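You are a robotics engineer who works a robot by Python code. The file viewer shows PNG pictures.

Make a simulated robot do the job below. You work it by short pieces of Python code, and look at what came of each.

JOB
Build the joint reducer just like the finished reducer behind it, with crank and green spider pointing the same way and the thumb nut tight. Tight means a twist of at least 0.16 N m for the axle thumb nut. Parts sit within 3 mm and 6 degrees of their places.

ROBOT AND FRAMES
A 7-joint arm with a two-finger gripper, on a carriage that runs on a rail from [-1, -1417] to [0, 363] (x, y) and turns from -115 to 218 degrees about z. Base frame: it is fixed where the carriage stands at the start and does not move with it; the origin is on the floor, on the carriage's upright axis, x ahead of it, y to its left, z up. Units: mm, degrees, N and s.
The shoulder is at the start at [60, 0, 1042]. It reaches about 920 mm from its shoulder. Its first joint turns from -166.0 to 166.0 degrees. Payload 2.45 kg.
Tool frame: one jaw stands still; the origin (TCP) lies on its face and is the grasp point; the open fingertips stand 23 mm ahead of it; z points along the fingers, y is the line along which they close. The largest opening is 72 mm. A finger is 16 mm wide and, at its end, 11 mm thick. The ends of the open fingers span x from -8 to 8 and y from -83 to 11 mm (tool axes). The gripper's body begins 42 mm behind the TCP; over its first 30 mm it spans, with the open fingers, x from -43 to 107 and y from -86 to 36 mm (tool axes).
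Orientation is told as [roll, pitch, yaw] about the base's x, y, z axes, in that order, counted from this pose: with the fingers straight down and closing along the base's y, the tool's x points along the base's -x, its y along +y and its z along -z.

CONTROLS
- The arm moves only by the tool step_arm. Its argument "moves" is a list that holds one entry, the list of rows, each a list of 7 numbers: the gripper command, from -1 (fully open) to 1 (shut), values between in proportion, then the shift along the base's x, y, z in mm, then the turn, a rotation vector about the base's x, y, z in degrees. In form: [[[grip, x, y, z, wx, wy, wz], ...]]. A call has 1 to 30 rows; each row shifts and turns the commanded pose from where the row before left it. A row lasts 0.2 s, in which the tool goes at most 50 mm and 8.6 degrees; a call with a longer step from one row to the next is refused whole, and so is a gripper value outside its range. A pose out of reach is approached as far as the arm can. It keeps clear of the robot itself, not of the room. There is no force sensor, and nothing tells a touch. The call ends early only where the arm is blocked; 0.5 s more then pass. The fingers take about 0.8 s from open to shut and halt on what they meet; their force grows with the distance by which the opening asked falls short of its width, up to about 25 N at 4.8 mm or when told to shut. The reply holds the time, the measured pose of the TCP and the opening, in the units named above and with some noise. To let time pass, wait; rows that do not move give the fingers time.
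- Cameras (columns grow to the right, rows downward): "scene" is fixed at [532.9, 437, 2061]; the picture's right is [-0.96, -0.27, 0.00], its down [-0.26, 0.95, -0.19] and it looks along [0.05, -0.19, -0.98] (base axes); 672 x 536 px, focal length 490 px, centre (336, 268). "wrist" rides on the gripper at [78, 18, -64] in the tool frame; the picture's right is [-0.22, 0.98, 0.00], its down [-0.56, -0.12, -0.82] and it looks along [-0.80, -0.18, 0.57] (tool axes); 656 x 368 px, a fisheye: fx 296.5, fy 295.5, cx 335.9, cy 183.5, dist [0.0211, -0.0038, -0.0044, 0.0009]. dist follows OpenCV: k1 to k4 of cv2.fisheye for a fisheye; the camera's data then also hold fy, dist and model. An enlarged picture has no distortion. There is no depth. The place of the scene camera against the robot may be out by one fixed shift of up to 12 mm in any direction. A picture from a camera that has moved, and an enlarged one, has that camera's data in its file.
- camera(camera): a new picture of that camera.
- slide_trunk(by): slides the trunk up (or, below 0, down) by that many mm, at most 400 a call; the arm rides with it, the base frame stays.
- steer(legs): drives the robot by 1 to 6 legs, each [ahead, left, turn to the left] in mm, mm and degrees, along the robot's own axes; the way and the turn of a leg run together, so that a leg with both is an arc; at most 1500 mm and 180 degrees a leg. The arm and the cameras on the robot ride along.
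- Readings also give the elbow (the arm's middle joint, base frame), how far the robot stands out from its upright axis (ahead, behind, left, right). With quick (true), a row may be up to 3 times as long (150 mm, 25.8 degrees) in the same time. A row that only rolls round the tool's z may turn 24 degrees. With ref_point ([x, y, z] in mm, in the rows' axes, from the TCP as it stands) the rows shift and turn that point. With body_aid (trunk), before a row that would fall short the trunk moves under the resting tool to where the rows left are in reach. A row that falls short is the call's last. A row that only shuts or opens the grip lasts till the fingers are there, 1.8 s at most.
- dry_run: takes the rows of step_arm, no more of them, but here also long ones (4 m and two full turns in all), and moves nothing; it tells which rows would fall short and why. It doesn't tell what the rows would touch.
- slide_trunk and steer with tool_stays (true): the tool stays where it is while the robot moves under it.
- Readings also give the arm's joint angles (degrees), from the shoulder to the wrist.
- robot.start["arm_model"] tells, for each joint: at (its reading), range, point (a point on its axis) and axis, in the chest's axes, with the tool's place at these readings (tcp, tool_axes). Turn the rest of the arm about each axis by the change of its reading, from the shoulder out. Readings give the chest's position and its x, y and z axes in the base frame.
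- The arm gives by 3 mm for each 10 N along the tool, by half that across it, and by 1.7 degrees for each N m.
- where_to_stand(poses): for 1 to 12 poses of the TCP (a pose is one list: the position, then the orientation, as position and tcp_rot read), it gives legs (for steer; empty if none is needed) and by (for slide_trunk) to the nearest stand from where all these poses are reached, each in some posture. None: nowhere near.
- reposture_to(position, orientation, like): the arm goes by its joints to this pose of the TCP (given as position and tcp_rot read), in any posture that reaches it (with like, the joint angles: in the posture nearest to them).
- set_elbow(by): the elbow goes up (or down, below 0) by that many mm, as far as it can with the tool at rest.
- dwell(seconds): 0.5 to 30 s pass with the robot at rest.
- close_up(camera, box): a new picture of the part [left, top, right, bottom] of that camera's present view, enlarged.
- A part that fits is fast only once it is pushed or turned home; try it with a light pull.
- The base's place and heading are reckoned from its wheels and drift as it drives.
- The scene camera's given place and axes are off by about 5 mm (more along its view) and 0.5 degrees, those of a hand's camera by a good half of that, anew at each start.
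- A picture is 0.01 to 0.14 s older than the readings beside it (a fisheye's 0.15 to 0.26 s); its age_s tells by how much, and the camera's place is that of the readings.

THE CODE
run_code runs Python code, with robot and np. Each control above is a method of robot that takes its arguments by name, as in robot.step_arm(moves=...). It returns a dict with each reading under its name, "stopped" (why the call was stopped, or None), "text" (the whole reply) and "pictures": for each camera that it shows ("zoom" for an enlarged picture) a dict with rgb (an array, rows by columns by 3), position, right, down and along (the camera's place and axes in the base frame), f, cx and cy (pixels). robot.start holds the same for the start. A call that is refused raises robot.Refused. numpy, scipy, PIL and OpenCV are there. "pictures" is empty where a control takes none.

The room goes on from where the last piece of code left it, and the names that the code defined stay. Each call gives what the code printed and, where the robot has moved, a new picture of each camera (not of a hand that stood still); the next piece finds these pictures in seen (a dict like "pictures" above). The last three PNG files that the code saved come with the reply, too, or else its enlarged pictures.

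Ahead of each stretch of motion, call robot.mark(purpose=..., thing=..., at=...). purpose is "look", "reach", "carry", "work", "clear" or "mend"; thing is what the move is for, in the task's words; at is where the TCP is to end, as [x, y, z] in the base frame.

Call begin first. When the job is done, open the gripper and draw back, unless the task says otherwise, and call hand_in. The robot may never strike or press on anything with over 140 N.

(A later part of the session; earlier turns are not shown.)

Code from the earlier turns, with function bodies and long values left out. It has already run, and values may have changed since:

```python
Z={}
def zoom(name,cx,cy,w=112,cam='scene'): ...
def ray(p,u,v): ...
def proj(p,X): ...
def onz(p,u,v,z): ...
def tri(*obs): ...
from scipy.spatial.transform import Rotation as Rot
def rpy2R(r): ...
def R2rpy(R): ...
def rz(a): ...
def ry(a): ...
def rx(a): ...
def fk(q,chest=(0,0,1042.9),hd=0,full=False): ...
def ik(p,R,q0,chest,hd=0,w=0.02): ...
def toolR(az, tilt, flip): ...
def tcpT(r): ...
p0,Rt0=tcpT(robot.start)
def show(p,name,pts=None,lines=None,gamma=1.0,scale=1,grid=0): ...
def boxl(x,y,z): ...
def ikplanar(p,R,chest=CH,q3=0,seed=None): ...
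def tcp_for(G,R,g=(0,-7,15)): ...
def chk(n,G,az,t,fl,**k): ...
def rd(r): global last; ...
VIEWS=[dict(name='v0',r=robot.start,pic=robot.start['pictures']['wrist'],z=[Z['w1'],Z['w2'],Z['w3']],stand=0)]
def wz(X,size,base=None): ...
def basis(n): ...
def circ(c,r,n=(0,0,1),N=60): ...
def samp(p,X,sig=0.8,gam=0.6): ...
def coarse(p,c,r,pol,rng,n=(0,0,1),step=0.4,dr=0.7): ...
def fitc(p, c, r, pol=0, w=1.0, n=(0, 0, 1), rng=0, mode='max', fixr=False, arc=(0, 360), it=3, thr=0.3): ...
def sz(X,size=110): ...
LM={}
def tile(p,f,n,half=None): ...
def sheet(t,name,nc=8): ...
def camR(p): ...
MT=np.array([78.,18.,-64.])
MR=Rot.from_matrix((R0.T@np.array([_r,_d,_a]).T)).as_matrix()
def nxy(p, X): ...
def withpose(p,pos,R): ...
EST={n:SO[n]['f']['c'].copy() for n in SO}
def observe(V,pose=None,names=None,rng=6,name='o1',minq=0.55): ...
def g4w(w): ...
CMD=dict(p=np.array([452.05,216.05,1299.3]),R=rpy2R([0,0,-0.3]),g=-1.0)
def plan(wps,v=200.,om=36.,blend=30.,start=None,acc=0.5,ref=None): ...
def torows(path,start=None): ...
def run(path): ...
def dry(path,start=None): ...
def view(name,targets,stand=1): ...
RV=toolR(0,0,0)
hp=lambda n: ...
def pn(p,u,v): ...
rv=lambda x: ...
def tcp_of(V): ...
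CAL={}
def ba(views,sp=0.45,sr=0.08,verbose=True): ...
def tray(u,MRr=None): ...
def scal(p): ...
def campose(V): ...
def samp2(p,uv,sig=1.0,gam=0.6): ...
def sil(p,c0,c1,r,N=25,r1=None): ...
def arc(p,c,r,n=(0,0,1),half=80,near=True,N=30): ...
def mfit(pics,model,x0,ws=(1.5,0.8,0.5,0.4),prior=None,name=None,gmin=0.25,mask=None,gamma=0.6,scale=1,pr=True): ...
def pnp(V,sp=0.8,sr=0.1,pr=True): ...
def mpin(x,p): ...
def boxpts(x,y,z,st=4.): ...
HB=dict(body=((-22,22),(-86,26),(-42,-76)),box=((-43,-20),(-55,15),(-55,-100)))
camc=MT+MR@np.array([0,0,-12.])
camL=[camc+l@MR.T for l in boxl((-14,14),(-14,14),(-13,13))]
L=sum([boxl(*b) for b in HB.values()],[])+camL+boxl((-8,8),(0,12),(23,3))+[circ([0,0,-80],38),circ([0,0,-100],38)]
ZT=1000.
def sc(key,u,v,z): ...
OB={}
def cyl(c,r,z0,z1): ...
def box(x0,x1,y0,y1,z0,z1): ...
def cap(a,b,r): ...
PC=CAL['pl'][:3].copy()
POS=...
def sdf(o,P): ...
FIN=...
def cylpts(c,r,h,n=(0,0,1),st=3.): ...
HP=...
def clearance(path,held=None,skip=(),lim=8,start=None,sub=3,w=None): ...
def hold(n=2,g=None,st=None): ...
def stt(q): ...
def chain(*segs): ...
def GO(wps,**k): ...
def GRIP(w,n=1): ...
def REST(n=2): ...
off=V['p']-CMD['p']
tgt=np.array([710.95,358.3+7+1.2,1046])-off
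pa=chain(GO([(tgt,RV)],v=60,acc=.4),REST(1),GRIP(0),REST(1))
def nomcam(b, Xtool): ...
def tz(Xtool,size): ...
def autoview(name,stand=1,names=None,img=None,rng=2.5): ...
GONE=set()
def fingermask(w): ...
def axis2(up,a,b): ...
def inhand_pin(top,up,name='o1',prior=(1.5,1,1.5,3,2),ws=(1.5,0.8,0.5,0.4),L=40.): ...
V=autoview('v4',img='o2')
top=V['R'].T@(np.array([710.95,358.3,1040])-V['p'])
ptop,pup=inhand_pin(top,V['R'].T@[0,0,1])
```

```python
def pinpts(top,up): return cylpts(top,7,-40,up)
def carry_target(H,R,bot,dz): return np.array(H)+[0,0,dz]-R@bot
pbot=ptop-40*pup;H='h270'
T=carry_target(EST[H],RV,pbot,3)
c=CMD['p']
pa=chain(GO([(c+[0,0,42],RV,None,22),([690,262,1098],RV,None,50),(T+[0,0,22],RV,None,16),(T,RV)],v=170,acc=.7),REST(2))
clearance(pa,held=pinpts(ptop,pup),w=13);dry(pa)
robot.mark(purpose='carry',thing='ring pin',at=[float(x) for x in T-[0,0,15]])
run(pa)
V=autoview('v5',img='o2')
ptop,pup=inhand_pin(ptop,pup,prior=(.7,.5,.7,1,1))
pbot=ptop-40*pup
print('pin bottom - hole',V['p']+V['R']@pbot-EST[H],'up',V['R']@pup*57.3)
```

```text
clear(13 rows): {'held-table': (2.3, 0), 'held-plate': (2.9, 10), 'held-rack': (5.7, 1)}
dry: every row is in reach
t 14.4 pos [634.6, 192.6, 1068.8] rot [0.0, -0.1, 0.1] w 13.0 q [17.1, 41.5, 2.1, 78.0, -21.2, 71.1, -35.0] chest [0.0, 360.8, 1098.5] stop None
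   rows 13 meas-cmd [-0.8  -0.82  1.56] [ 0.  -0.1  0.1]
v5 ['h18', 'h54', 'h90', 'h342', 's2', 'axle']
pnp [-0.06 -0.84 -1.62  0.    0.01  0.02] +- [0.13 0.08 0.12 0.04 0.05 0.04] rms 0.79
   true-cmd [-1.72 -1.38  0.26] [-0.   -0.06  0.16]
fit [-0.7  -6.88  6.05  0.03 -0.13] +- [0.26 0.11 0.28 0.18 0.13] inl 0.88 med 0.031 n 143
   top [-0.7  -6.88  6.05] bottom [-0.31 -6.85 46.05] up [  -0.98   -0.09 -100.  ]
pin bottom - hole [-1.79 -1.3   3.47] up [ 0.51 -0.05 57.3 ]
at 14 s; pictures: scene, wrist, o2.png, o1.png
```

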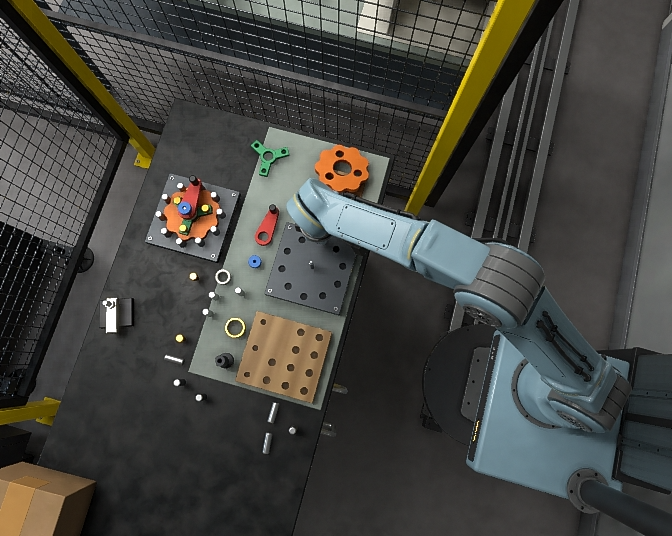

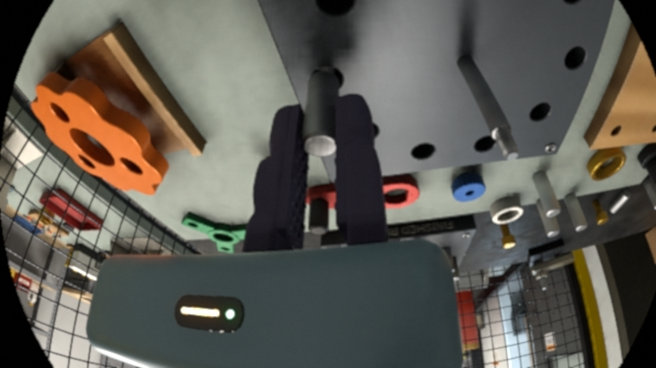

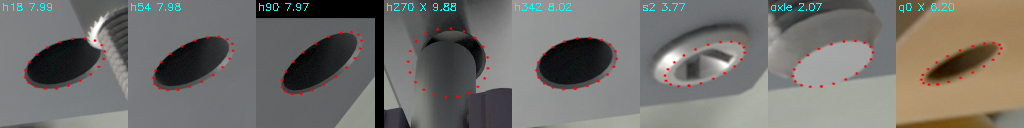

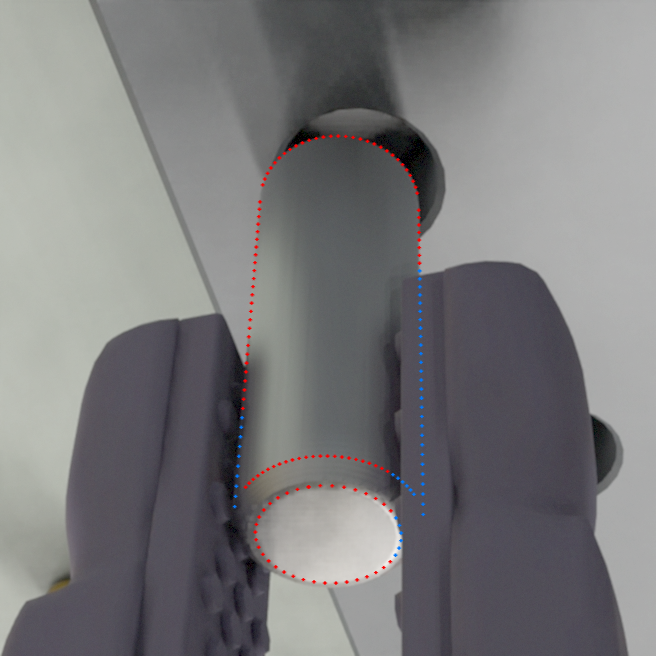

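```python
def holecheck(V,H,name='o1',size=34):
    b=V['pic'];c=V['cam'][1].T@(EST[H]+[0,0,4]-V['cam'][0]);z=withpose(wz(b['position']+camR(b)@c,size,b),*V['cam'])
    bot=V['p']+V['R']@pbot;up=V['R']@pup
    def mk(p,X):
        o=np.array(p['position']);ln=o+np.linspace(0.6,0.999,150)[:,None,None]*(X-o)[None]
        d=sdf(cap(bot+up*6,bot+up*40,7.3),ln.reshape(-1,3)).reshape(150,-1).min(0)
        q=ln-bot;h=q@up;rad=np.linalg.norm(q-h[...,None]*up,axis=-1)
        return (d<0.2)|((h>0)&(rad<7.4)).any(0)
    x=mfit(z,lambda x,p:[circ(np.r_[x,EST[H][2]],7.9,N=90)],EST[H][:2],ws=(.45,.3),name=name,mask=mk,gamma=.5,pr=False)
    print('   seen hole - map',x-EST[H][:2]);return np.r_[x,EST[H][2]]
Hs=holecheck(V,H,'o3')
e=V['p']+V['R']@pbot-(EST[H]+[0,0,1.0])
pa=chain(GO([(CMD['p']-e,RV)],v=15,acc=.3),REST(2));run(pa)
V=autoview('v6')
Hs=holecheck(V,H)
print('pin bottom - hole',V['p']+V['R']@pbot-EST[H])
```

```text
seen hole - map [-0.05 -0.07]
t 15.5 pos [636.5, 195.9, 1065.8] rot [0.0, -0.1, 0.1] w 13.0 q [16.8, 41.8, 2.1, 77.9, -21.2, 70.8, -34.5] chest [0.0, 360.8, 1098.5] stop None
   rows 5 meas-cmd [-0.7   1.18  1.03] [ 0.  -0.1  0.1]
v6 ['h18', 'h54', 'h342', 's2', 'axle']
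pnp [-0.34 -0.77 -0.9  -0.02 -0.02  0.05] +- [0.18 0.09 0.14 0.05 0.05 0.05] rms 0.61
   true-cmd [-1.11  0.24 -0.  ] [-0.01 -0.08  0.14]
   seen hole - map [-0.05 -0.17]
pin bottom - hole [0.63 1.61 0.74]
at 16 s; pictures: scene, wrist, o3.png, o1.png
```

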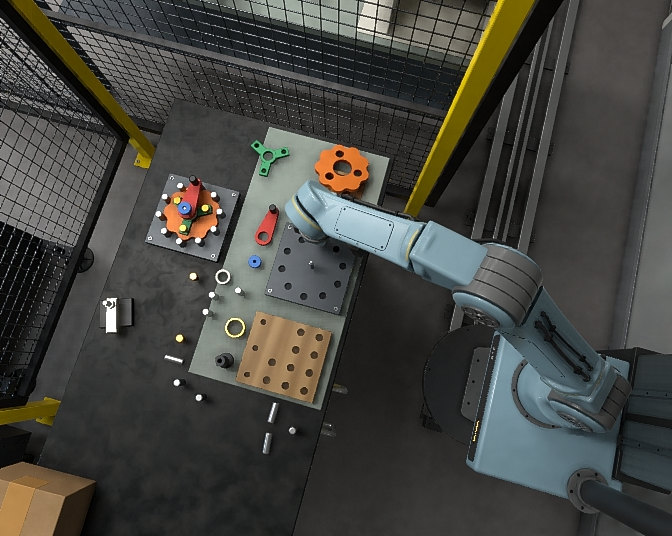

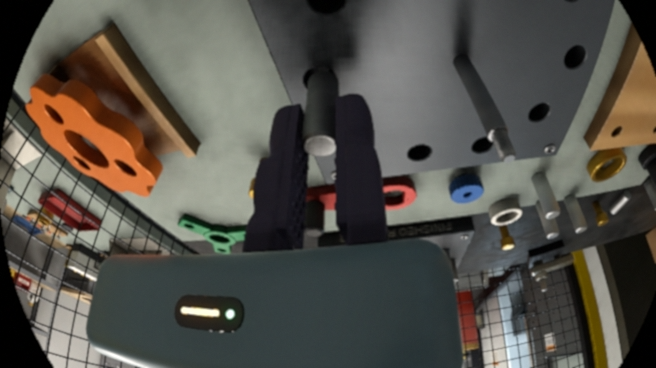

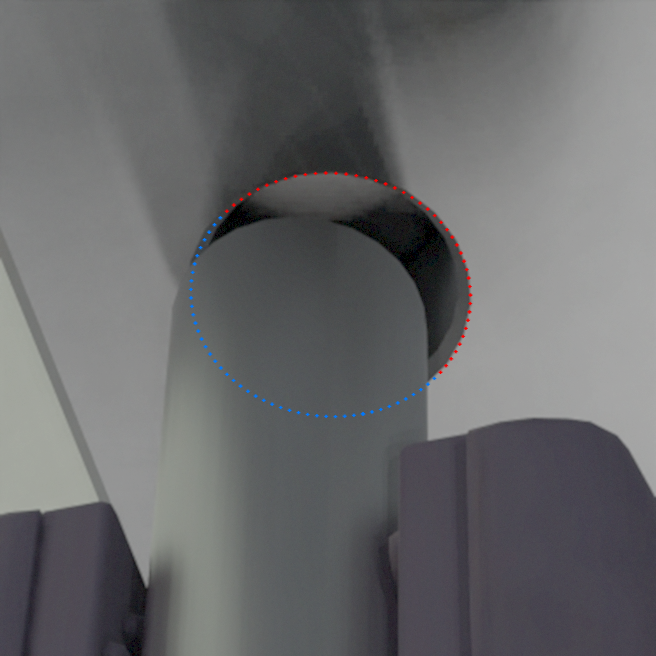

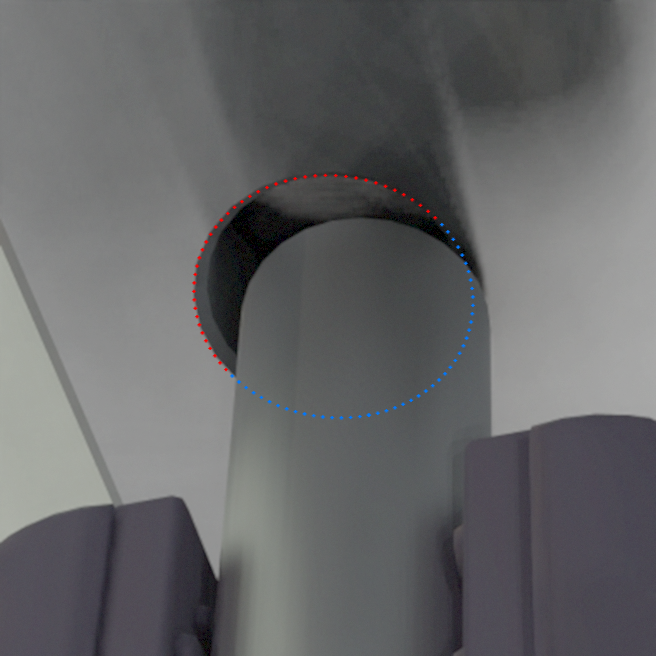

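```python
def diag(V):
    Rp=camR(V['pic'])@MR.T;pp=np.array(V['pic']['position'])-Rp@MT;pr,Rr=tcpT(V['r']);pf,_=fk(V['r']['joint angles'],np.array([0,360.8,1098.5]),0)
    print(V['name'],'true-cmd',V['p']-V['cmd'][0],'read-true',pr-V['p'],'pic-true',pp-V['p'],'fk-true',pf-V['p'])
pa=chain(GO([(CMD['p']+[-0.3,-0.8,0],RV)],v=10,acc=.3),REST(2));run(pa)
V=autoview('v7')
print('pin bottom - hole',V['p']+V['R']@pbot-EST[H])
for v in VIEWS[2:]:
    pnp(v,pr=False);diag(v)
```

```text
t 16.4 pos [637.1, 195.0, 1065.6] rot [0.0, -0.1, 0.1] w 13.0 q [16.9, 41.9, 2.1, 77.8, -21.2, 70.8, -34.6] chest [0.1, 360.8, 1098.5] stop None
   rows 4 meas-cmd [0.2  1.08 0.83] [ 0.  -0.1  0.1]
v7 ['h18', 'h54', 'h342', 's2', 'axle']
pnp [-0.63 -0.95 -0.69 -0.01  0.    0.05] +- [0.18 0.1  0.14 0.05 0.05 0.05] rms 0.66
   true-cmd [-0.45  0.08 -0.28] [-0.04 -0.1   0.19]
pin bottom - hole [1.01 0.63 0.46]
v2b true-cmd [-0.03 -0.59 -0.52] read-true [-0.17  0.19  0.32] pic-true [-0.89  0.37  0.97] fk-true [1.24 4.09 1.04]
v3 true-cmd [ 1.5   1.09 -1.1 ] read-true [-0.67 -0.15  0.1 ] pic-true [-0.11 -1.27 -1.06] fk-true [0.16 4.2  1.63]
v4 true-cmd [ 0.7   0.06 -0.82] read-true [-0.25  0.54  0.73] pic-true [-0.09 -0.82  0.65] fk-true [0.03 3.66 1.56]
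v5 true-cmd [-1.72 -1.38  0.26] read-true [0.92 0.57 1.3 ] pic-true [-0.79  1.11  1.94] fk-true [2.28 5.09 2.  ]
v6 true-cmd [-1.11  0.24 -0.  ] read-true [0.41 0.95 1.03] pic-true [0.28 0.6  0.77] fk-true [1.77 4.62 2.12]
v7 true-cmd [-0.45  0.08 -0.28] read-true [0.65 1.   1.11] pic-true [0.62 0.9  0.26] fk-true [1.59 4.43 1.88]
at 16 s; pictures: scene, wrist, 232_zoom.png, 233_zoom.png, 234_zoom.png
```

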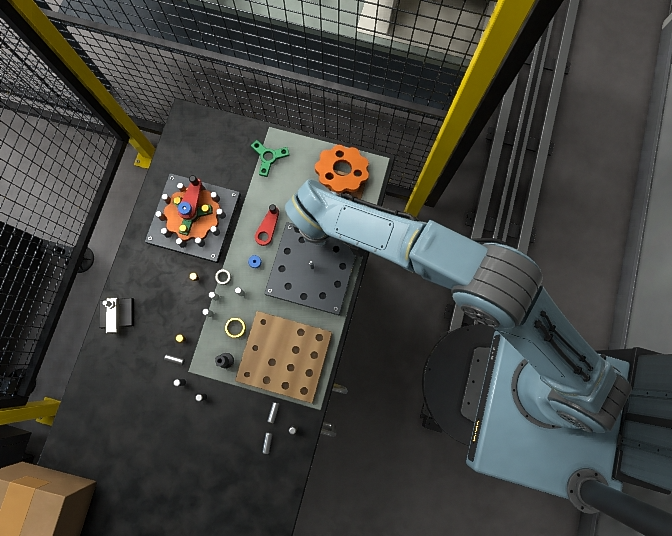

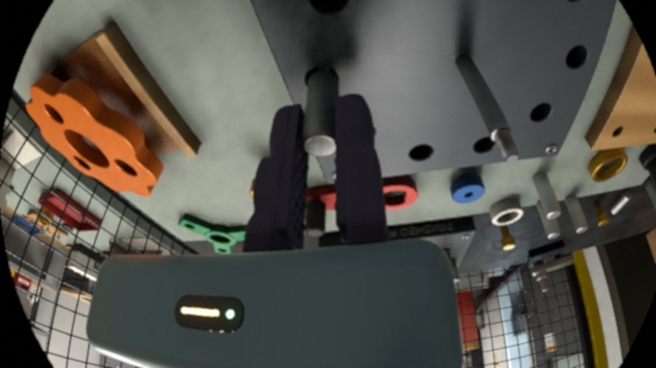

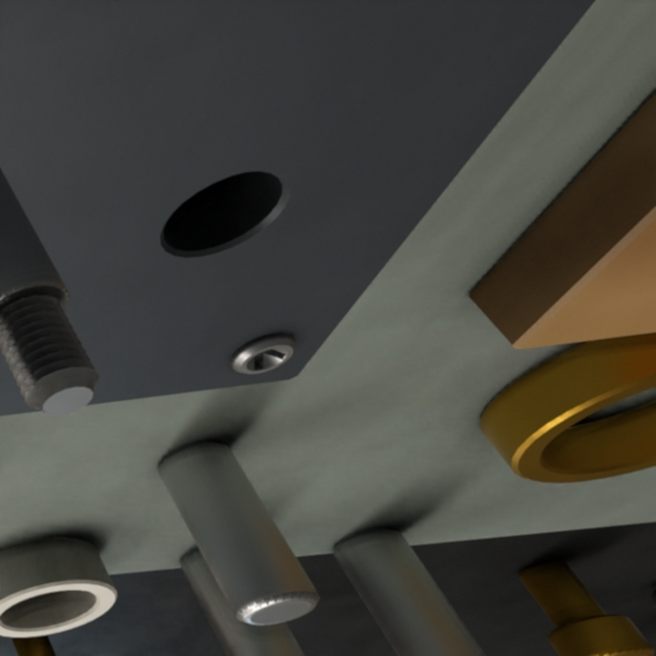

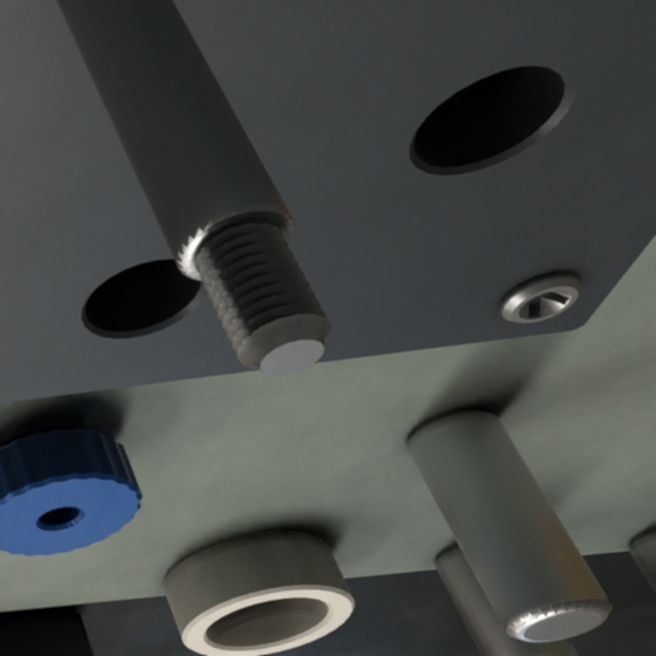

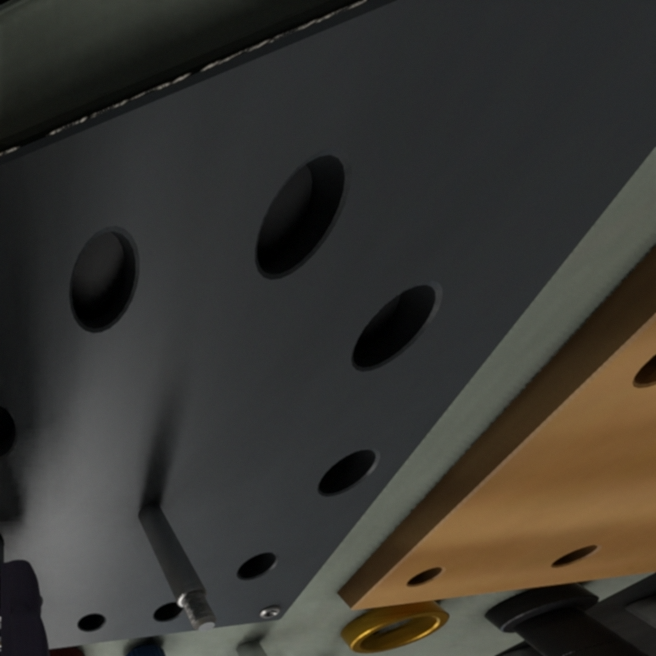

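```python
pnp(VIEWS[1],pr=False);v1p=[withpose(z,*VIEWS[1]['cam']) for z in VIEWS[1]['z']]
print('m screw',tri((scal(Z['z1']),443,459),(v1p[3],547,101)),tri((scal(Z['z1']),141,375),(v1p[3],550,355)))
for a,b in(((471,247),(374,219)),((443,330),(493,250)),((370,384),(537,312)),((278,388),(499,379)),((205,340),(401,425))):
    print('m pin',tri((scal(Z['z1']),*a),(v1p[3],*b)))
print('m ypin',tri((scal(Z['d']),268,461),(v1p[3],444,335)))
T0=carry_target(EST[H],RV,pbot,0)+[0.2,0,0.3]
pa=chain(GO([(T0+[0,0,-0.5],RV,None,0.5),(T0+[0,0,-11.5],RV)],v=14,acc=.3),REST(2));run(pa)
V=autoview('v8')
t2,u2=inhand_pin(ptop,pup,prior=(.7,.5,.7,1,1))
print('pin bottom - hole',V['p']+V['R']@(t2-40*u2)-EST[H])
```

```text
m screw (array([ 850.28,  283.28, 1013.5 ]), [0.0, 0.0]) (array([ 995.13,  282.84, 1013.23]), [0.4, 0.4])
m pin (array([ 850.75,  213.43, 1053.57]), [18.9, 18.9])
m pin (array([ 847.69,  249.39, 1067.83]), [12.7, 12.7])
m pin (array([ 873.59,  270.15, 1068.81]), [1.8, 1.8])
m pin (array([ 917.33,  270.03, 1060.55]), [9.2, 9.2])
m pin (array([ 962.05,  247.45, 1046.54]), [17.2, 17.2])
m ypin (array([ 922.61,  247.25, 1043.13]), [0.0, 0.0])
t 18.1 pos [637.2, 193.2, 1053.4] rot [0.0, -0.1, 0.1] w 13.0 q [17.0, 42.5, 2.1, 78.9, -20.5, 68.7, -33.9] chest [0.1, 360.8, 1098.5] stop None
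   rows 8 meas-cmd [ 1.46 -0.14  0.57] [ 0.  -0.1  0.1]
v8 ['h54', 'h342']
pnp [-1.53  0.04 -1.26 -0.04  0.02  0.04] +- [0.23 0.15 0.21 0.08 0.1  0.09] rms 0.82
   true-cmd [-0.65  0.24 -0.61] [-0.02 -0.06  0.22]
fit [-1.03 -7.06  6.42  0.49 -0.31] +- [0.35 0.14 0.37 0.24 0.16] inl 0.83 med 0.053 n 137
   top [-1.03 -7.06  6.42] bottom [-0.98 -7.25 46.42] up [  -0.13    0.46 -100.  ]
pin bottom - hole [  0.29  -0.17 -12.18]
at 18 s; pictures: scene, wrist, o1.png
```

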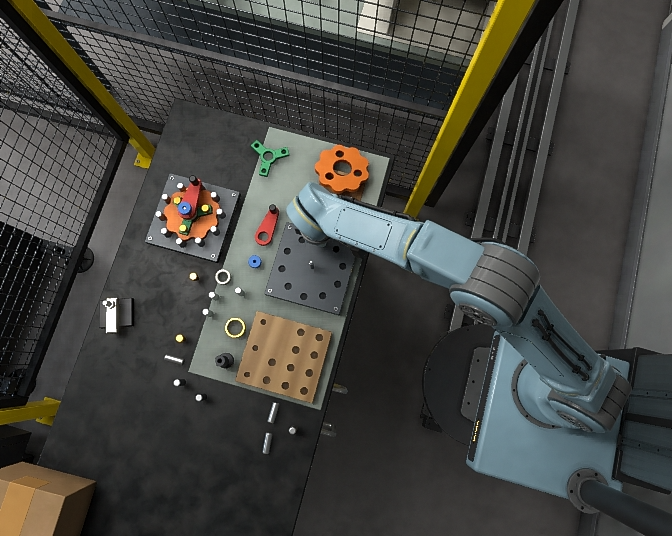

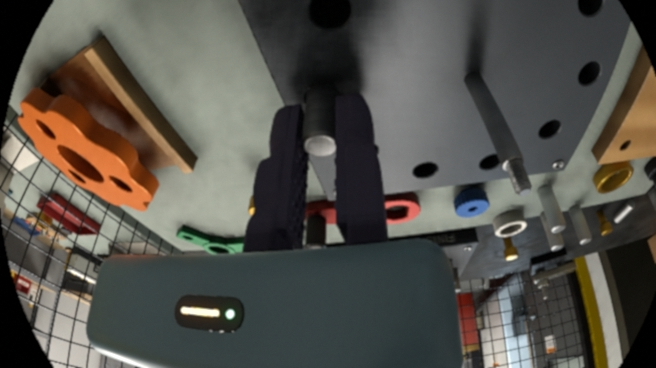

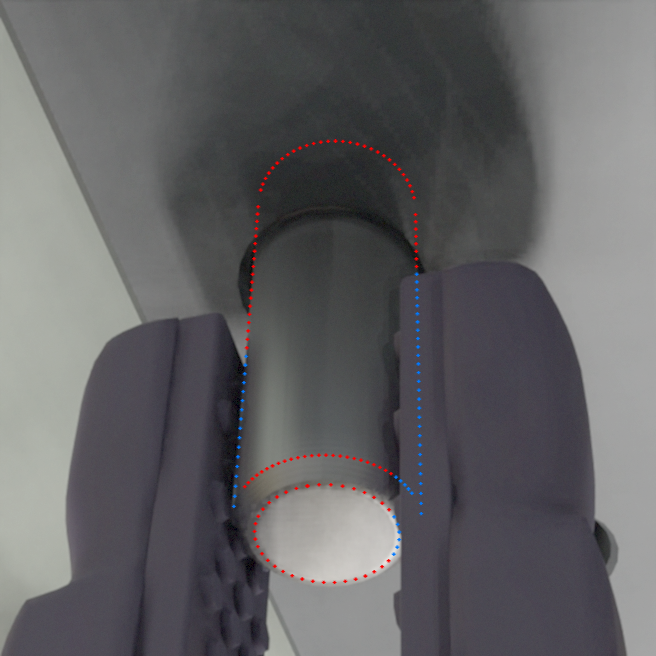

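```python
def seated(H):
    GONE.add(H);OB['in'+H]=cyl(EST[H],7,1018,1046)
def pick_pose(top,R,gap,down=8.5,gz=15.,rad=7.):
    G=np.array(top,float)-[0,0,down];return G-R@np.array([0,-rad-gap,gz])
def release_and_reach(top,R,vias,wopen=28,wrel=21,gap=7,thing='ring pin',lift=30,go=True,pre=30,**k):
    c=CMD['p'];R_=CMD['R'];T=pick_pose(top,R,gap,**k);side=R_@np.array([0,2.,0])
    a=chain(GRIP(wrel))
    wps=[(c+side+[0,0,3],R_,wrel,2),(c+side+[0,0,lift],R_,wrel,14)]+vias+[(T+[0,0,pre],R,wopen,16),(T,R,wopen)]
    b=plan(wps,start=stt(a[-1]),v=170,acc=.7);b+=REST(3)(stt(b[-1]))
    clearance(b,start=stt(a[-1]));dry(b)
    if go:
        robot.mark(purpose='clear',thing=thing,at=[float(x) for x in c+side+[0,0,lift]]);run(a)
        robot.mark(purpose='reach',thing=thing,at=[float(x) for x in T]);run(b)
    return b
def slerpR(A,B,f): return rv(np.degrees(Rot.from_matrix(B@A.T).as_rotvec())*f)@A
seated('h270')
R1=toolR(0,10,0)
b=release_and_reach(EST['p1'],R1,[([700,235,1100],slerpR(RV,R1,.5),25,50)],go=False)
```

```text
clear(15 rows): {'ffix-inh270': (0.5, 0), 'fmov-inh270': (5.2, 1), 'ffix-p1': (6.5, 9), 'fmov-p1': (7.0, 14)}
dry: every row is in reach
at 18 s; pictures: scene, wrist
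```

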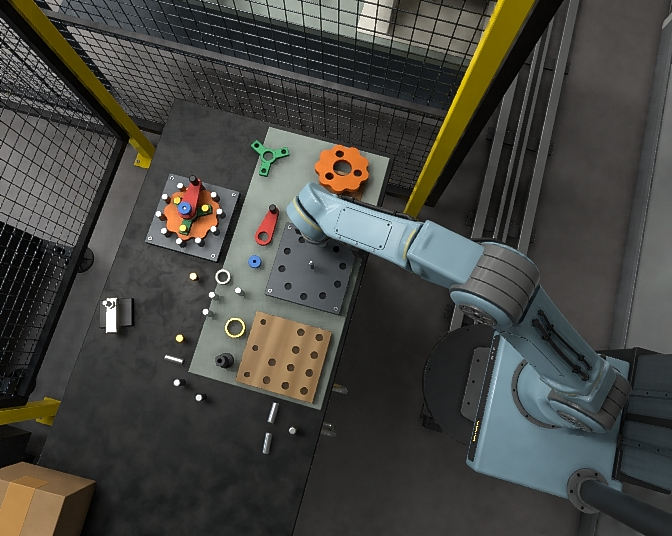

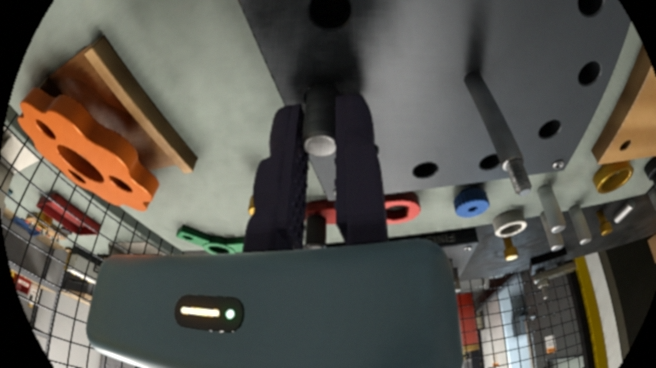

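```python
b=release_and_reach(EST['p1'],R1,[([700,235,1100],slerpR(RV,R1,.5),25,50)])
def see_pin(n,img='o1'):
    V=autoview('v%d'%len(VIEWS),img='o2');top=V['R'].T@(EST[n]-V['p']);up=V['R'].T@[0,0,1]
    t,u=inhand_pin(top,up,name=img,prior=(2,2,1,.2,.2),ws=(2,1,.5,.4))
    W=V['p']+V['R']@t;print('   pin top',W,'map diff',W-EST[n]);return V,W
V,W=see_pin('p1')
```

```text
clear(15 rows): {'ffix-inh270': (0.5, 0), 'fmov-inh270': (5.2, 1), 'ffix-p1': (6.5, 9), 'fmov-p1': (7.0, 14)}
dry: every row is in reach
t 18.7 pos [637.2, 193.3, 1053.5] rot [0.0, -0.1, 0.1] w 20.6 q [17.0, 42.5, 2.1, 78.9, -20.5, 68.7, -33.9] chest [0.0, 360.8, 1098.5] stop None
   rows 1 meas-cmd [ 1.46 -0.04  0.67] [ 0.  -0.1  0.1]
t 21.8 pos [767.3, 358.0, 1046.6] rot [0.1, -10.1, 0.0] w 27.4 q [0.7, 55.7, 1.8, 53.2, -21.4, 71.8, -19.5] chest [0.0, 360.8, 1098.5] stop None
   rows 15 meas-cmd [-0.2   0.46  0.39] [ 0.1  -0.1   0.02]
v9 ['h18']
pnp [ 0.87  0.59 -0.56  0.02 -0.02  0.01] +- [0.19 0.69 0.56 0.1  0.1  0.1 ] rms 0.53
   true-cmd [ 0.07  0.2  -0.19] [ 0.2  -0.1   0.04]
fit [ -0.76 -13.47   5.72  -0.46   0.24] +- [0.31 0.13 0.35 0.25 0.12] inl 0.80 med 0.032 n 193
   top [ -0.76 -13.47   5.72] bottom [  6.58 -13.44  45.04] up [-18.34  -0.07 -98.3 ]
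   pin top [ 769.33  344.3  1040.47] map diff [-0.77  0.75  0.54]
at 22 s; pictures: scene, wrist, o2.png, o1.png
```

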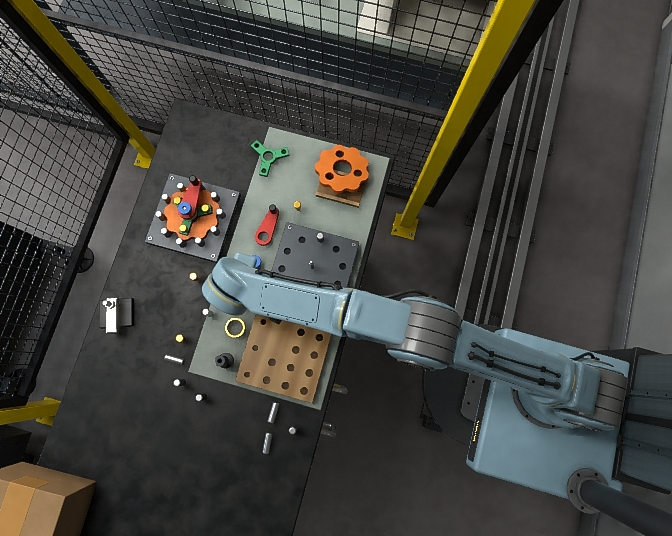

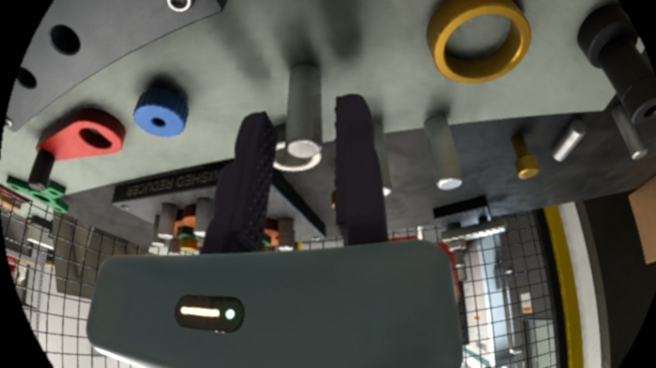

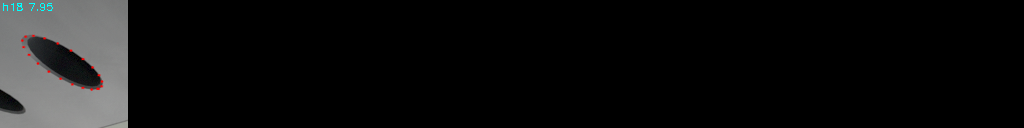

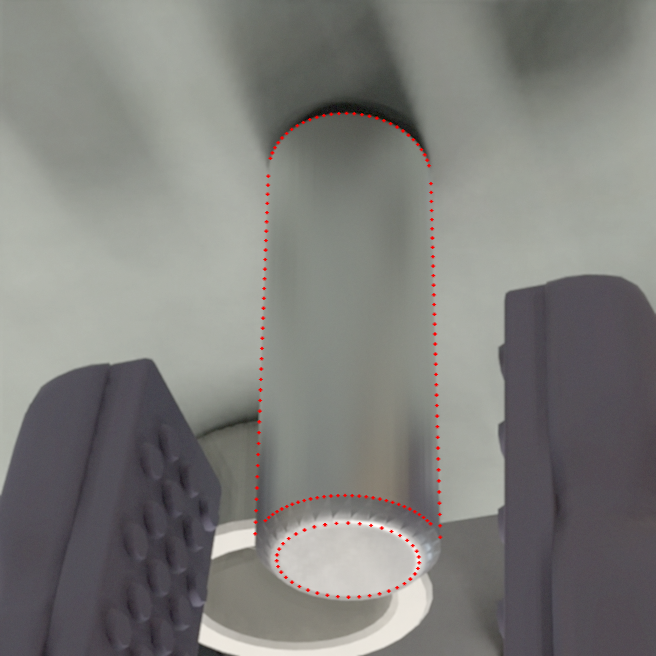

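```python
PL=40.57
def see_pin(n,img='o1'):
    V=autoview('v%d'%len(VIEWS),img=None);top=V['R'].T@(EST[n]-V['p']);up=V['R'].T@[0,0,1]
    t,u=inhand_pin(top,up,name=img,prior=(2,2,1,.2,.2),ws=(2,1,.5,.4),L=PL)
    W=V['p']+V['R']@t;print('   pin top',W,'map diff',W-EST[n]);HELD.update(top=t,up=u);return V,W
HELD={}
def close_on(dy,wpre,R=None):
    R=CMD['R'];return chain(GO([(CMD['p']+R@np.array([0,dy,0]),R,wpre)],v=25,acc=.25),REST(1),GRIP(0))
def grab_and_carry(n,H,Rp,vias,go=True,lift=42,hover=2.5,pre=22,bias=(0,0,0)):
    t,u=HELD['top'].copy(),HELD['up'];dy=t[1]+7+0.4;a=close_on(dy,18)
    t[1]=-6.9;bot=t-PL*u;st=stt(a[-1]);T=carry_target(EST[H],Rp,bot,hover)+np.array(bias)
    b=plan([(st['p']+[0,0,lift],st['R'],None,20)]+vias+[(T+[0,0,pre],Rp,None,15),(T,Rp)],start=st,v=170,acc=.8);b+=REST(3)(stt(b[-1]))
    clearance(b,held=pinpts(t,u),w=13.4,start=st,skip=(n,));dry(a+b)
    if go:
        run(a);assert 11<last['width']<15,'grip'
        OB.pop(n);robot.mark(purpose='carry',thing='ring pin',at=[float(x) for x in T-[0,0,12+hover]]);run(b);HELD['top']=t
def at_hole(H,img='o1',prior=(.7,.4,.7,.7,.7)):
    global ptop,pup,pbot
    V=autoview('v%d'%len(VIEWS),img='o2',names=[n for n in EST if n[0] in 'hsrqa' and n!=H])
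    ptop,pup=inhand_pin(HELD['top'],HELD['up'],prior=prior,L=PL,name=img);pbot=ptop-PL*pup;HELD.update(top=ptop,up=pup)
    try:holecheck(V,H,'o3')
    except Exception as e:print('holecheck',e)
    print('pin bottom - hole',V['p']+V['R']@pbot-EST[H],'lean',V['R']@pup*57.3,'| by cmd',CMD['p']+CMD['R']@pbot-EST[H]);return V
t,u=inhand_pin(V['R'].T@(W-V['p']),V['R'].T@[0,0,1],name=None,prior=(2,2,1,.2,.2),ws=(1,.5,.4),L=PL);HELD.update(top=t,up=u)
H='h90';grab_and_carry('p1',H,R1,[])
V=at_hole(H)
```

```text
fit [ -0.63 -13.43   5.47   0.3   -0.  ] +- [0.25 0.1  0.28 0.2  0.09] inl 0.86 med 0.022 n 192
   top [ -0.63 -13.43   5.47] bottom [  6.27 -13.57  45.45] up [-17.03   0.35 -98.54]
clear(13 rows): {'held-table': (2.2, 0), 'held-plate': (3.0, 9)}
dry: every row is in reach
t 23.1 pos [768.4, 351.1, 1047.8] rot [0.1, -10.1, 0.0] w 12.8 q [1.3, 55.9, 1.9, 52.9, -21.3, 71.9, -20.1] chest [0.0, 360.8, 1098.5] stop None
   rows 5 meas-cmd [ 0.9  -0.42  1.59] [ 0.1  -0.1   0.02]
t 25.8 pos [633.9, 326.0, 1066.8] rot [0.1, -10.1, 0.0] w 12.8 q [5.4, 34.5, 3.0, 92.6, -14.4, 49.9, -15.7] chest [0.1, 360.8, 1098.5] stop None
   rows 13 meas-cmd [-0.68  1.74  0.47] [ 0.1  -0.1   0.02]
v10 ['h198', 'h306', 'h342', 'axle', 'q0', 'q1']
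pnp [-0.49  0.2  -0.47 -0.03 -0.08 -0.05] +- [0.09 0.09 0.1  0.05 0.05 0.05] rms 0.43
   true-cmd [-2.    1.22 -0.74] [ 0.14 -0.12  0.01]
fit [-0.43 -6.81  5.7   0.02 -0.23] +- [0.26 0.13 0.26 0.24 0.18] inl 0.86 med 0.036 n 142
   top [-0.43 -6.81  5.7 ] bottom [ 6.46 -7.12 45.68] up [-16.99   0.76 -98.54]
   seen hole - map [ 0.01 -0.06]
pin bottom - hole [-2.04  1.26  1.48] lean [-0.34  0.29 57.3 ] | by cmd [-0.14 -0.08  2.24]
at 26 s; pictures: scene, wrist, o2.png, o1.png, o3.png
```

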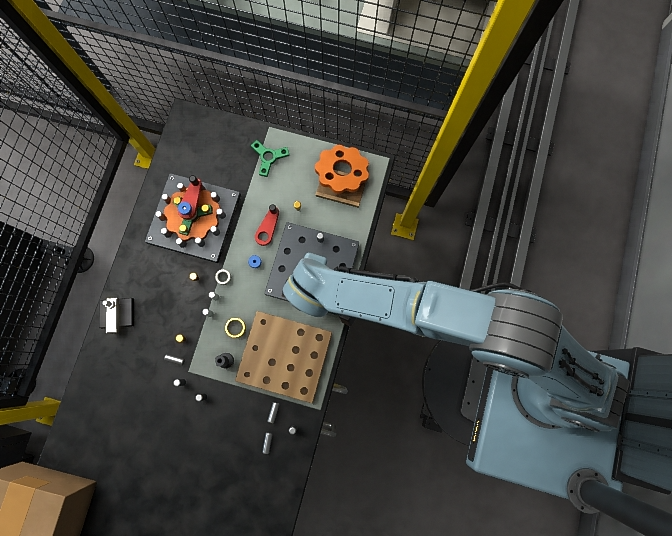

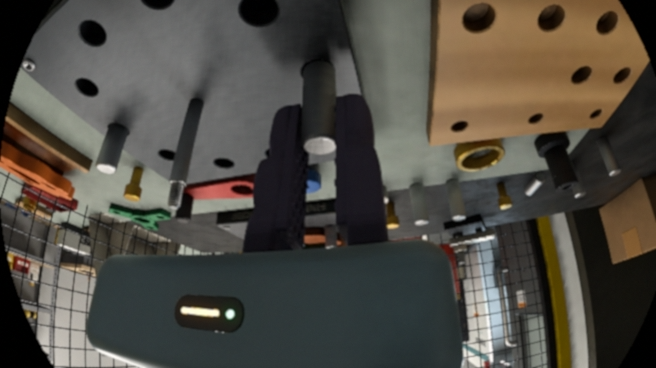

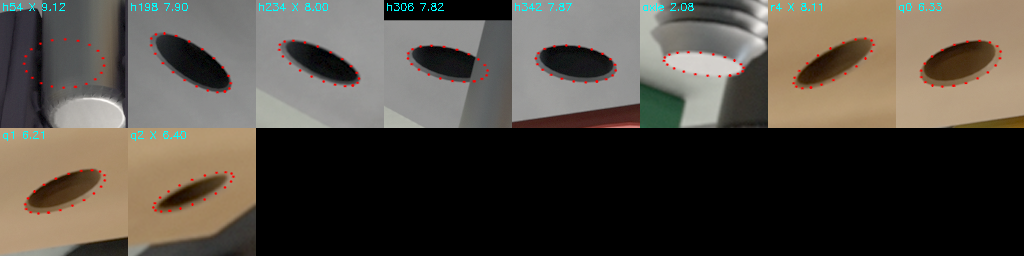

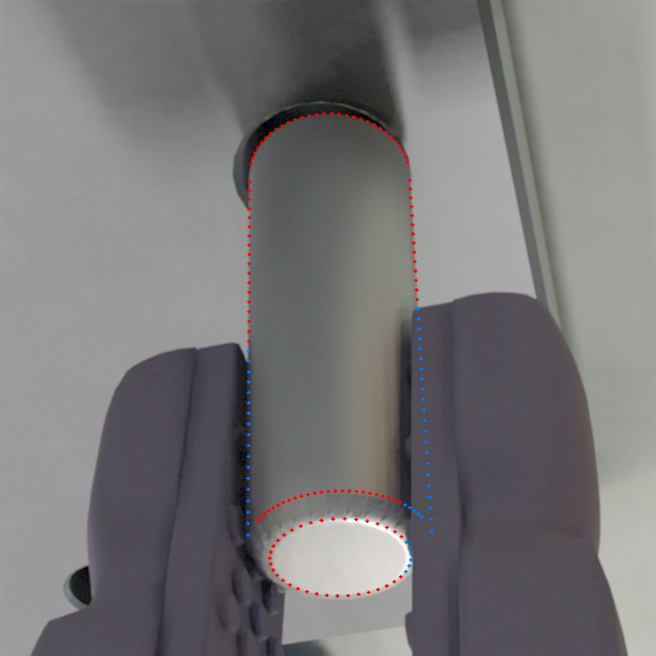

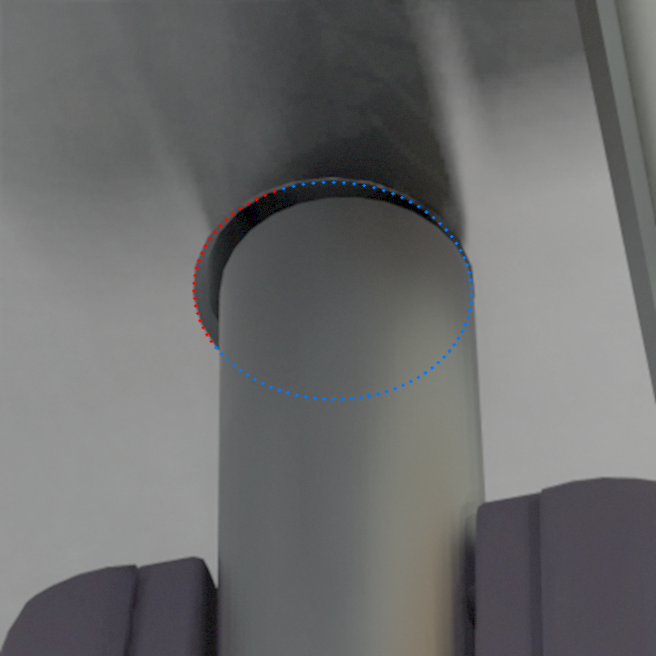

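```python
for s in (1.0,1.5):
    rd(robot.dwell(seconds=s));V=autoview('v%d'%len(VIEWS),names=['h198','h342','axle','q0','q1','h234'])
print('pin bottom - hole',V['p']+V['R']@pbot-EST[H])
```

```text
t 26.8 pos [633.9, 326.0, 1066.9] rot [0.1, -10.1, 0.0] w 12.8 q [5.4, 34.5, 3.0, 92.6, -14.4, 49.9, -15.7] chest [0.1, 360.8, 1098.5] stop None
v11 ['h198', 'h342', 'axle', 'q0', 'q1']
pnp [-0.3   0.19 -0.44 -0.01 -0.08 -0.07] +- [0.1  0.1  0.1  0.06 0.05 0.05] rms 0.38
   true-cmd [-1.81  1.21 -0.61] [ 0.16 -0.12 -0.01]
t 28.3 pos [633.9, 326.0, 1066.8] rot [0.1, -10.1, 0.0] w 12.8 q [5.4, 34.5, 3.0, 92.6, -14.4, 49.9, -15.7] chest [0.1, 360.8, 1098.5] stop None
v12 ['h198', 'h342', 'axle', 'q0', 'q1']
pnp [-0.31  0.18 -0.36 -0.01 -0.07 -0.07] +- [0.1  0.1  0.1  0.06 0.05 0.05] rms 0.40
   true-cmd [-1.82  1.2  -0.63] [ 0.16 -0.11 -0.01]
pin bottom - hole [-1.87  1.25  1.6 ]
at 28 s; pictures: scene, wrist, 291_zoom.png, 292_zoom.png, 293_zoom.png
```

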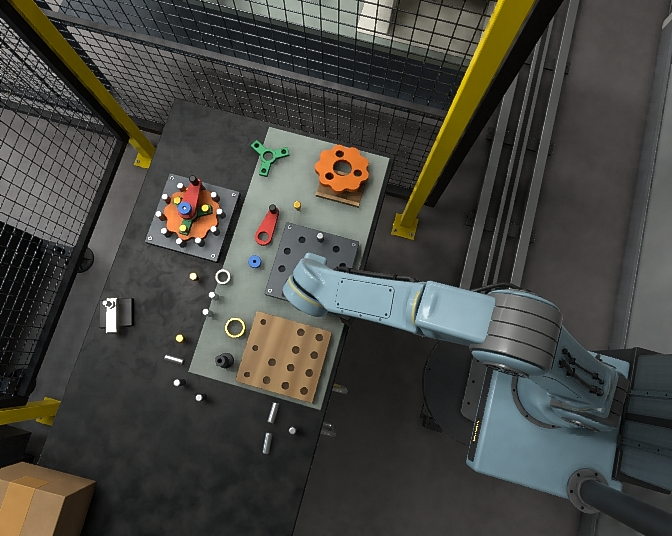

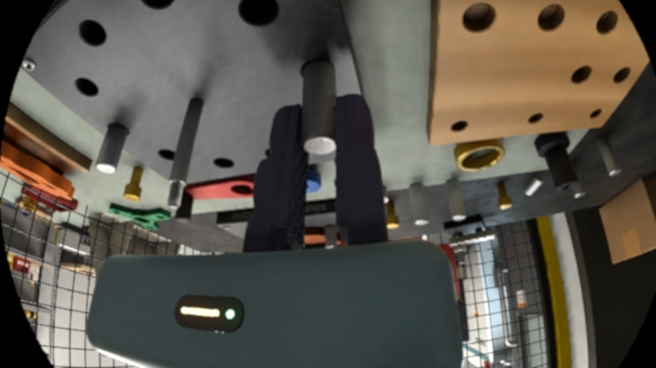

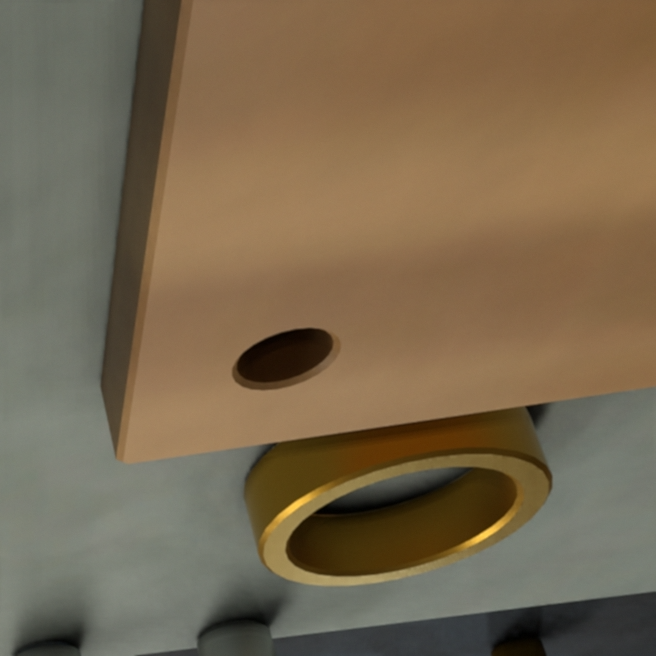

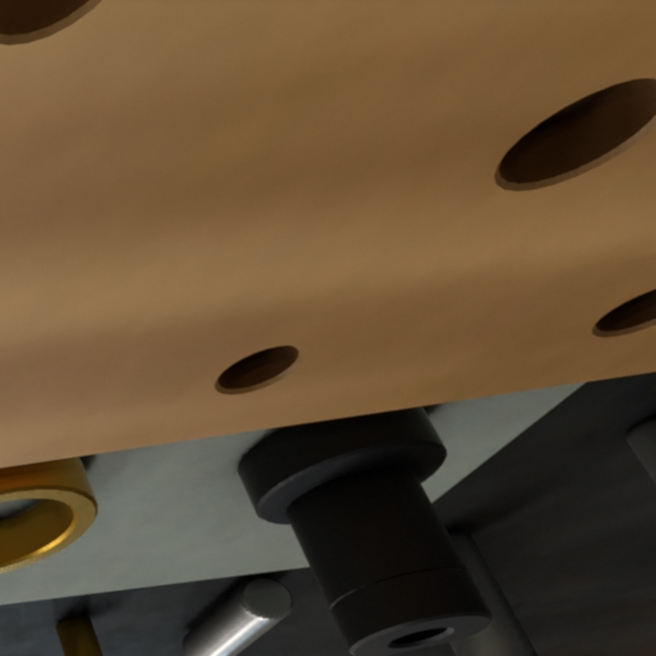

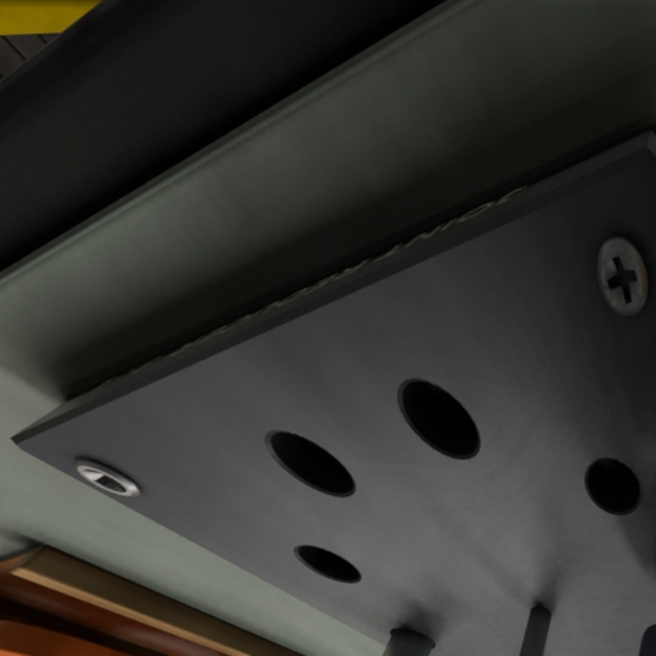

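```python
pa=chain(GO([(CMD['p']+[0.7,-0.3,-1.0],CMD['R'])],v=10,acc=.3),REST(2));run(pa)
V=autoview('v%d'%len(VIEWS),names=['h198','h342','axle','q0','q1','h234'])
print('pin bottom - hole',V['p']+V['R']@pbot-EST[H]);show(V['pic'],'o1')
```

```text
t 29.2 pos [634.6, 324.4, 1067.5] rot [0.1, -10.1, 0.0] w 12.8 q [5.5, 34.8, 3.0, 92.4, -14.4, 49.9, -15.8] chest [0.1, 360.8, 1098.5] stop None
   rows 4 meas-cmd [-0.68  0.44  2.17] [ 0.1  -0.1   0.02]
v13 ['h198', 'h342', 'q0', 'h234']
pnp [ 0.05  0.69 -1.85 -0.03  0.02 -0.11] +- [0.15 0.18 0.18 0.08 0.07 0.08] rms 1.00
   true-cmd [-1.03  0.92 -0.6 ] [ 0.08 -0.03 -0.11]
pin bottom - hole [-0.47  0.6   0.63]
at 29 s; pictures: scene, wrist, o1.png
```

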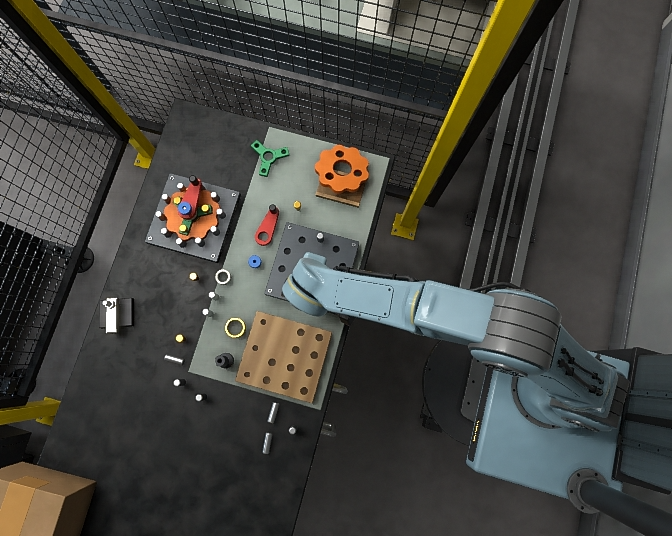

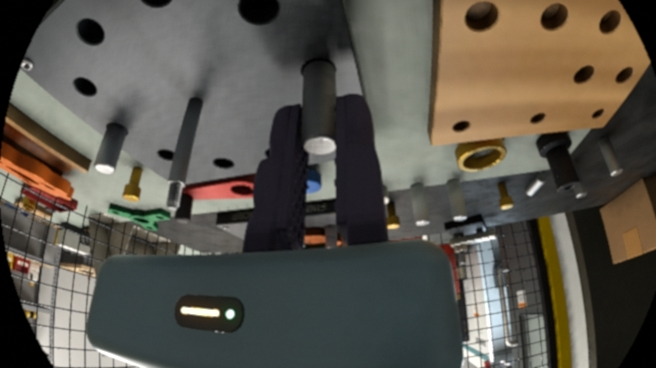

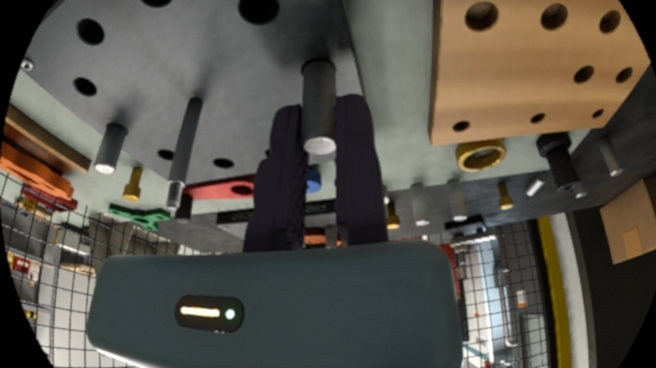

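```python
def insert(V,H,depth=12.2,k=0.55,v=16):
    e=V['p']+V['R']@pbot-EST[H];ec=CMD['p']+CMD['R']@pbot-EST[H]+OFF
    lat=-(k*e+(1-k)*ec);lat[2]=0;h=k*e[2]+(1-k)*ec[2]
    c=CMD['p']+lat;print('   lateral',lat)
    pa=chain(GO([(c+[0,0,-max(h-0.3,0.3)],CMD['R'],None,0.6),(c+[0,0,-h-depth],CMD['R'])],v=v,acc=.4),REST(2));run(pa)
    V=autoview('v%d'%len(VIEWS),names=[n for n in EST if n[0] in 'hsrqa' and n!=H])
    z=tz(HELD['top']-HELD['up']*14,44);up=HELD['up']
    def m(x,p):
        n=axis2(up,x[3],x[4]);c=x[:3];o=sil(p,c-2*n,c-25*n,7.,N=30)
        if (p['position']-c)@n>12:o+=[circ(c,5.36,n,N=40),arc(p,c-1.27*n,7.,n,half=60)]
        else:o+=[arc(p,c-1.27*n,7.,n,half=60)]
        return o
    x=mfit(z,m,np.r_[HELD['top'],0,0],prior=(.3,.3,.7,.5,.5),name='o1',mask=fingermask(last['width']),gamma=.5,pr=False)
    print('slip',x[:3]-HELD['top'],x[3:],'pin top - hole',V['p']+V['R']@x[:3]-EST[H]);return V
OFF=np.array([-0.5,0.2,-0.5])
V=insert(V,H)
```

```text
lateral [ 0.23 -0.25  0.  ]
t 31.1 pos [635.5, 324.4, 1052.3] rot [0.1, -10.1, 0.0] w 12.8 q [5.5, 35.9, 3.0, 92.8, -13.9, 48.1, -15.3] chest [0.1, 360.8, 1098.5] stop None
   rows 9 meas-cmd [-0.01  0.69 -0.15] [ 0.1  -0.1   0.02]
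v14 ['h198', 'h306', 'h342', 'axle', 'r0', 'q0', 'q1', 'q2']
pnp [ 0.02 -0.05 -0.3  -0.03 -0.03 -0.05] +- [0.07 0.09 0.09 0.05 0.05 0.04] rms 0.74
   true-cmd [-0.33  0.56 -0.77] [ 0.15 -0.12  0.  ]
slip [-0.02 -0.04  0.1 ] [-0.24 -0.03] pin top - hole [ 0.35  0.22 28.05]
at 31 s; pictures: scene, wrist, o1.png
```

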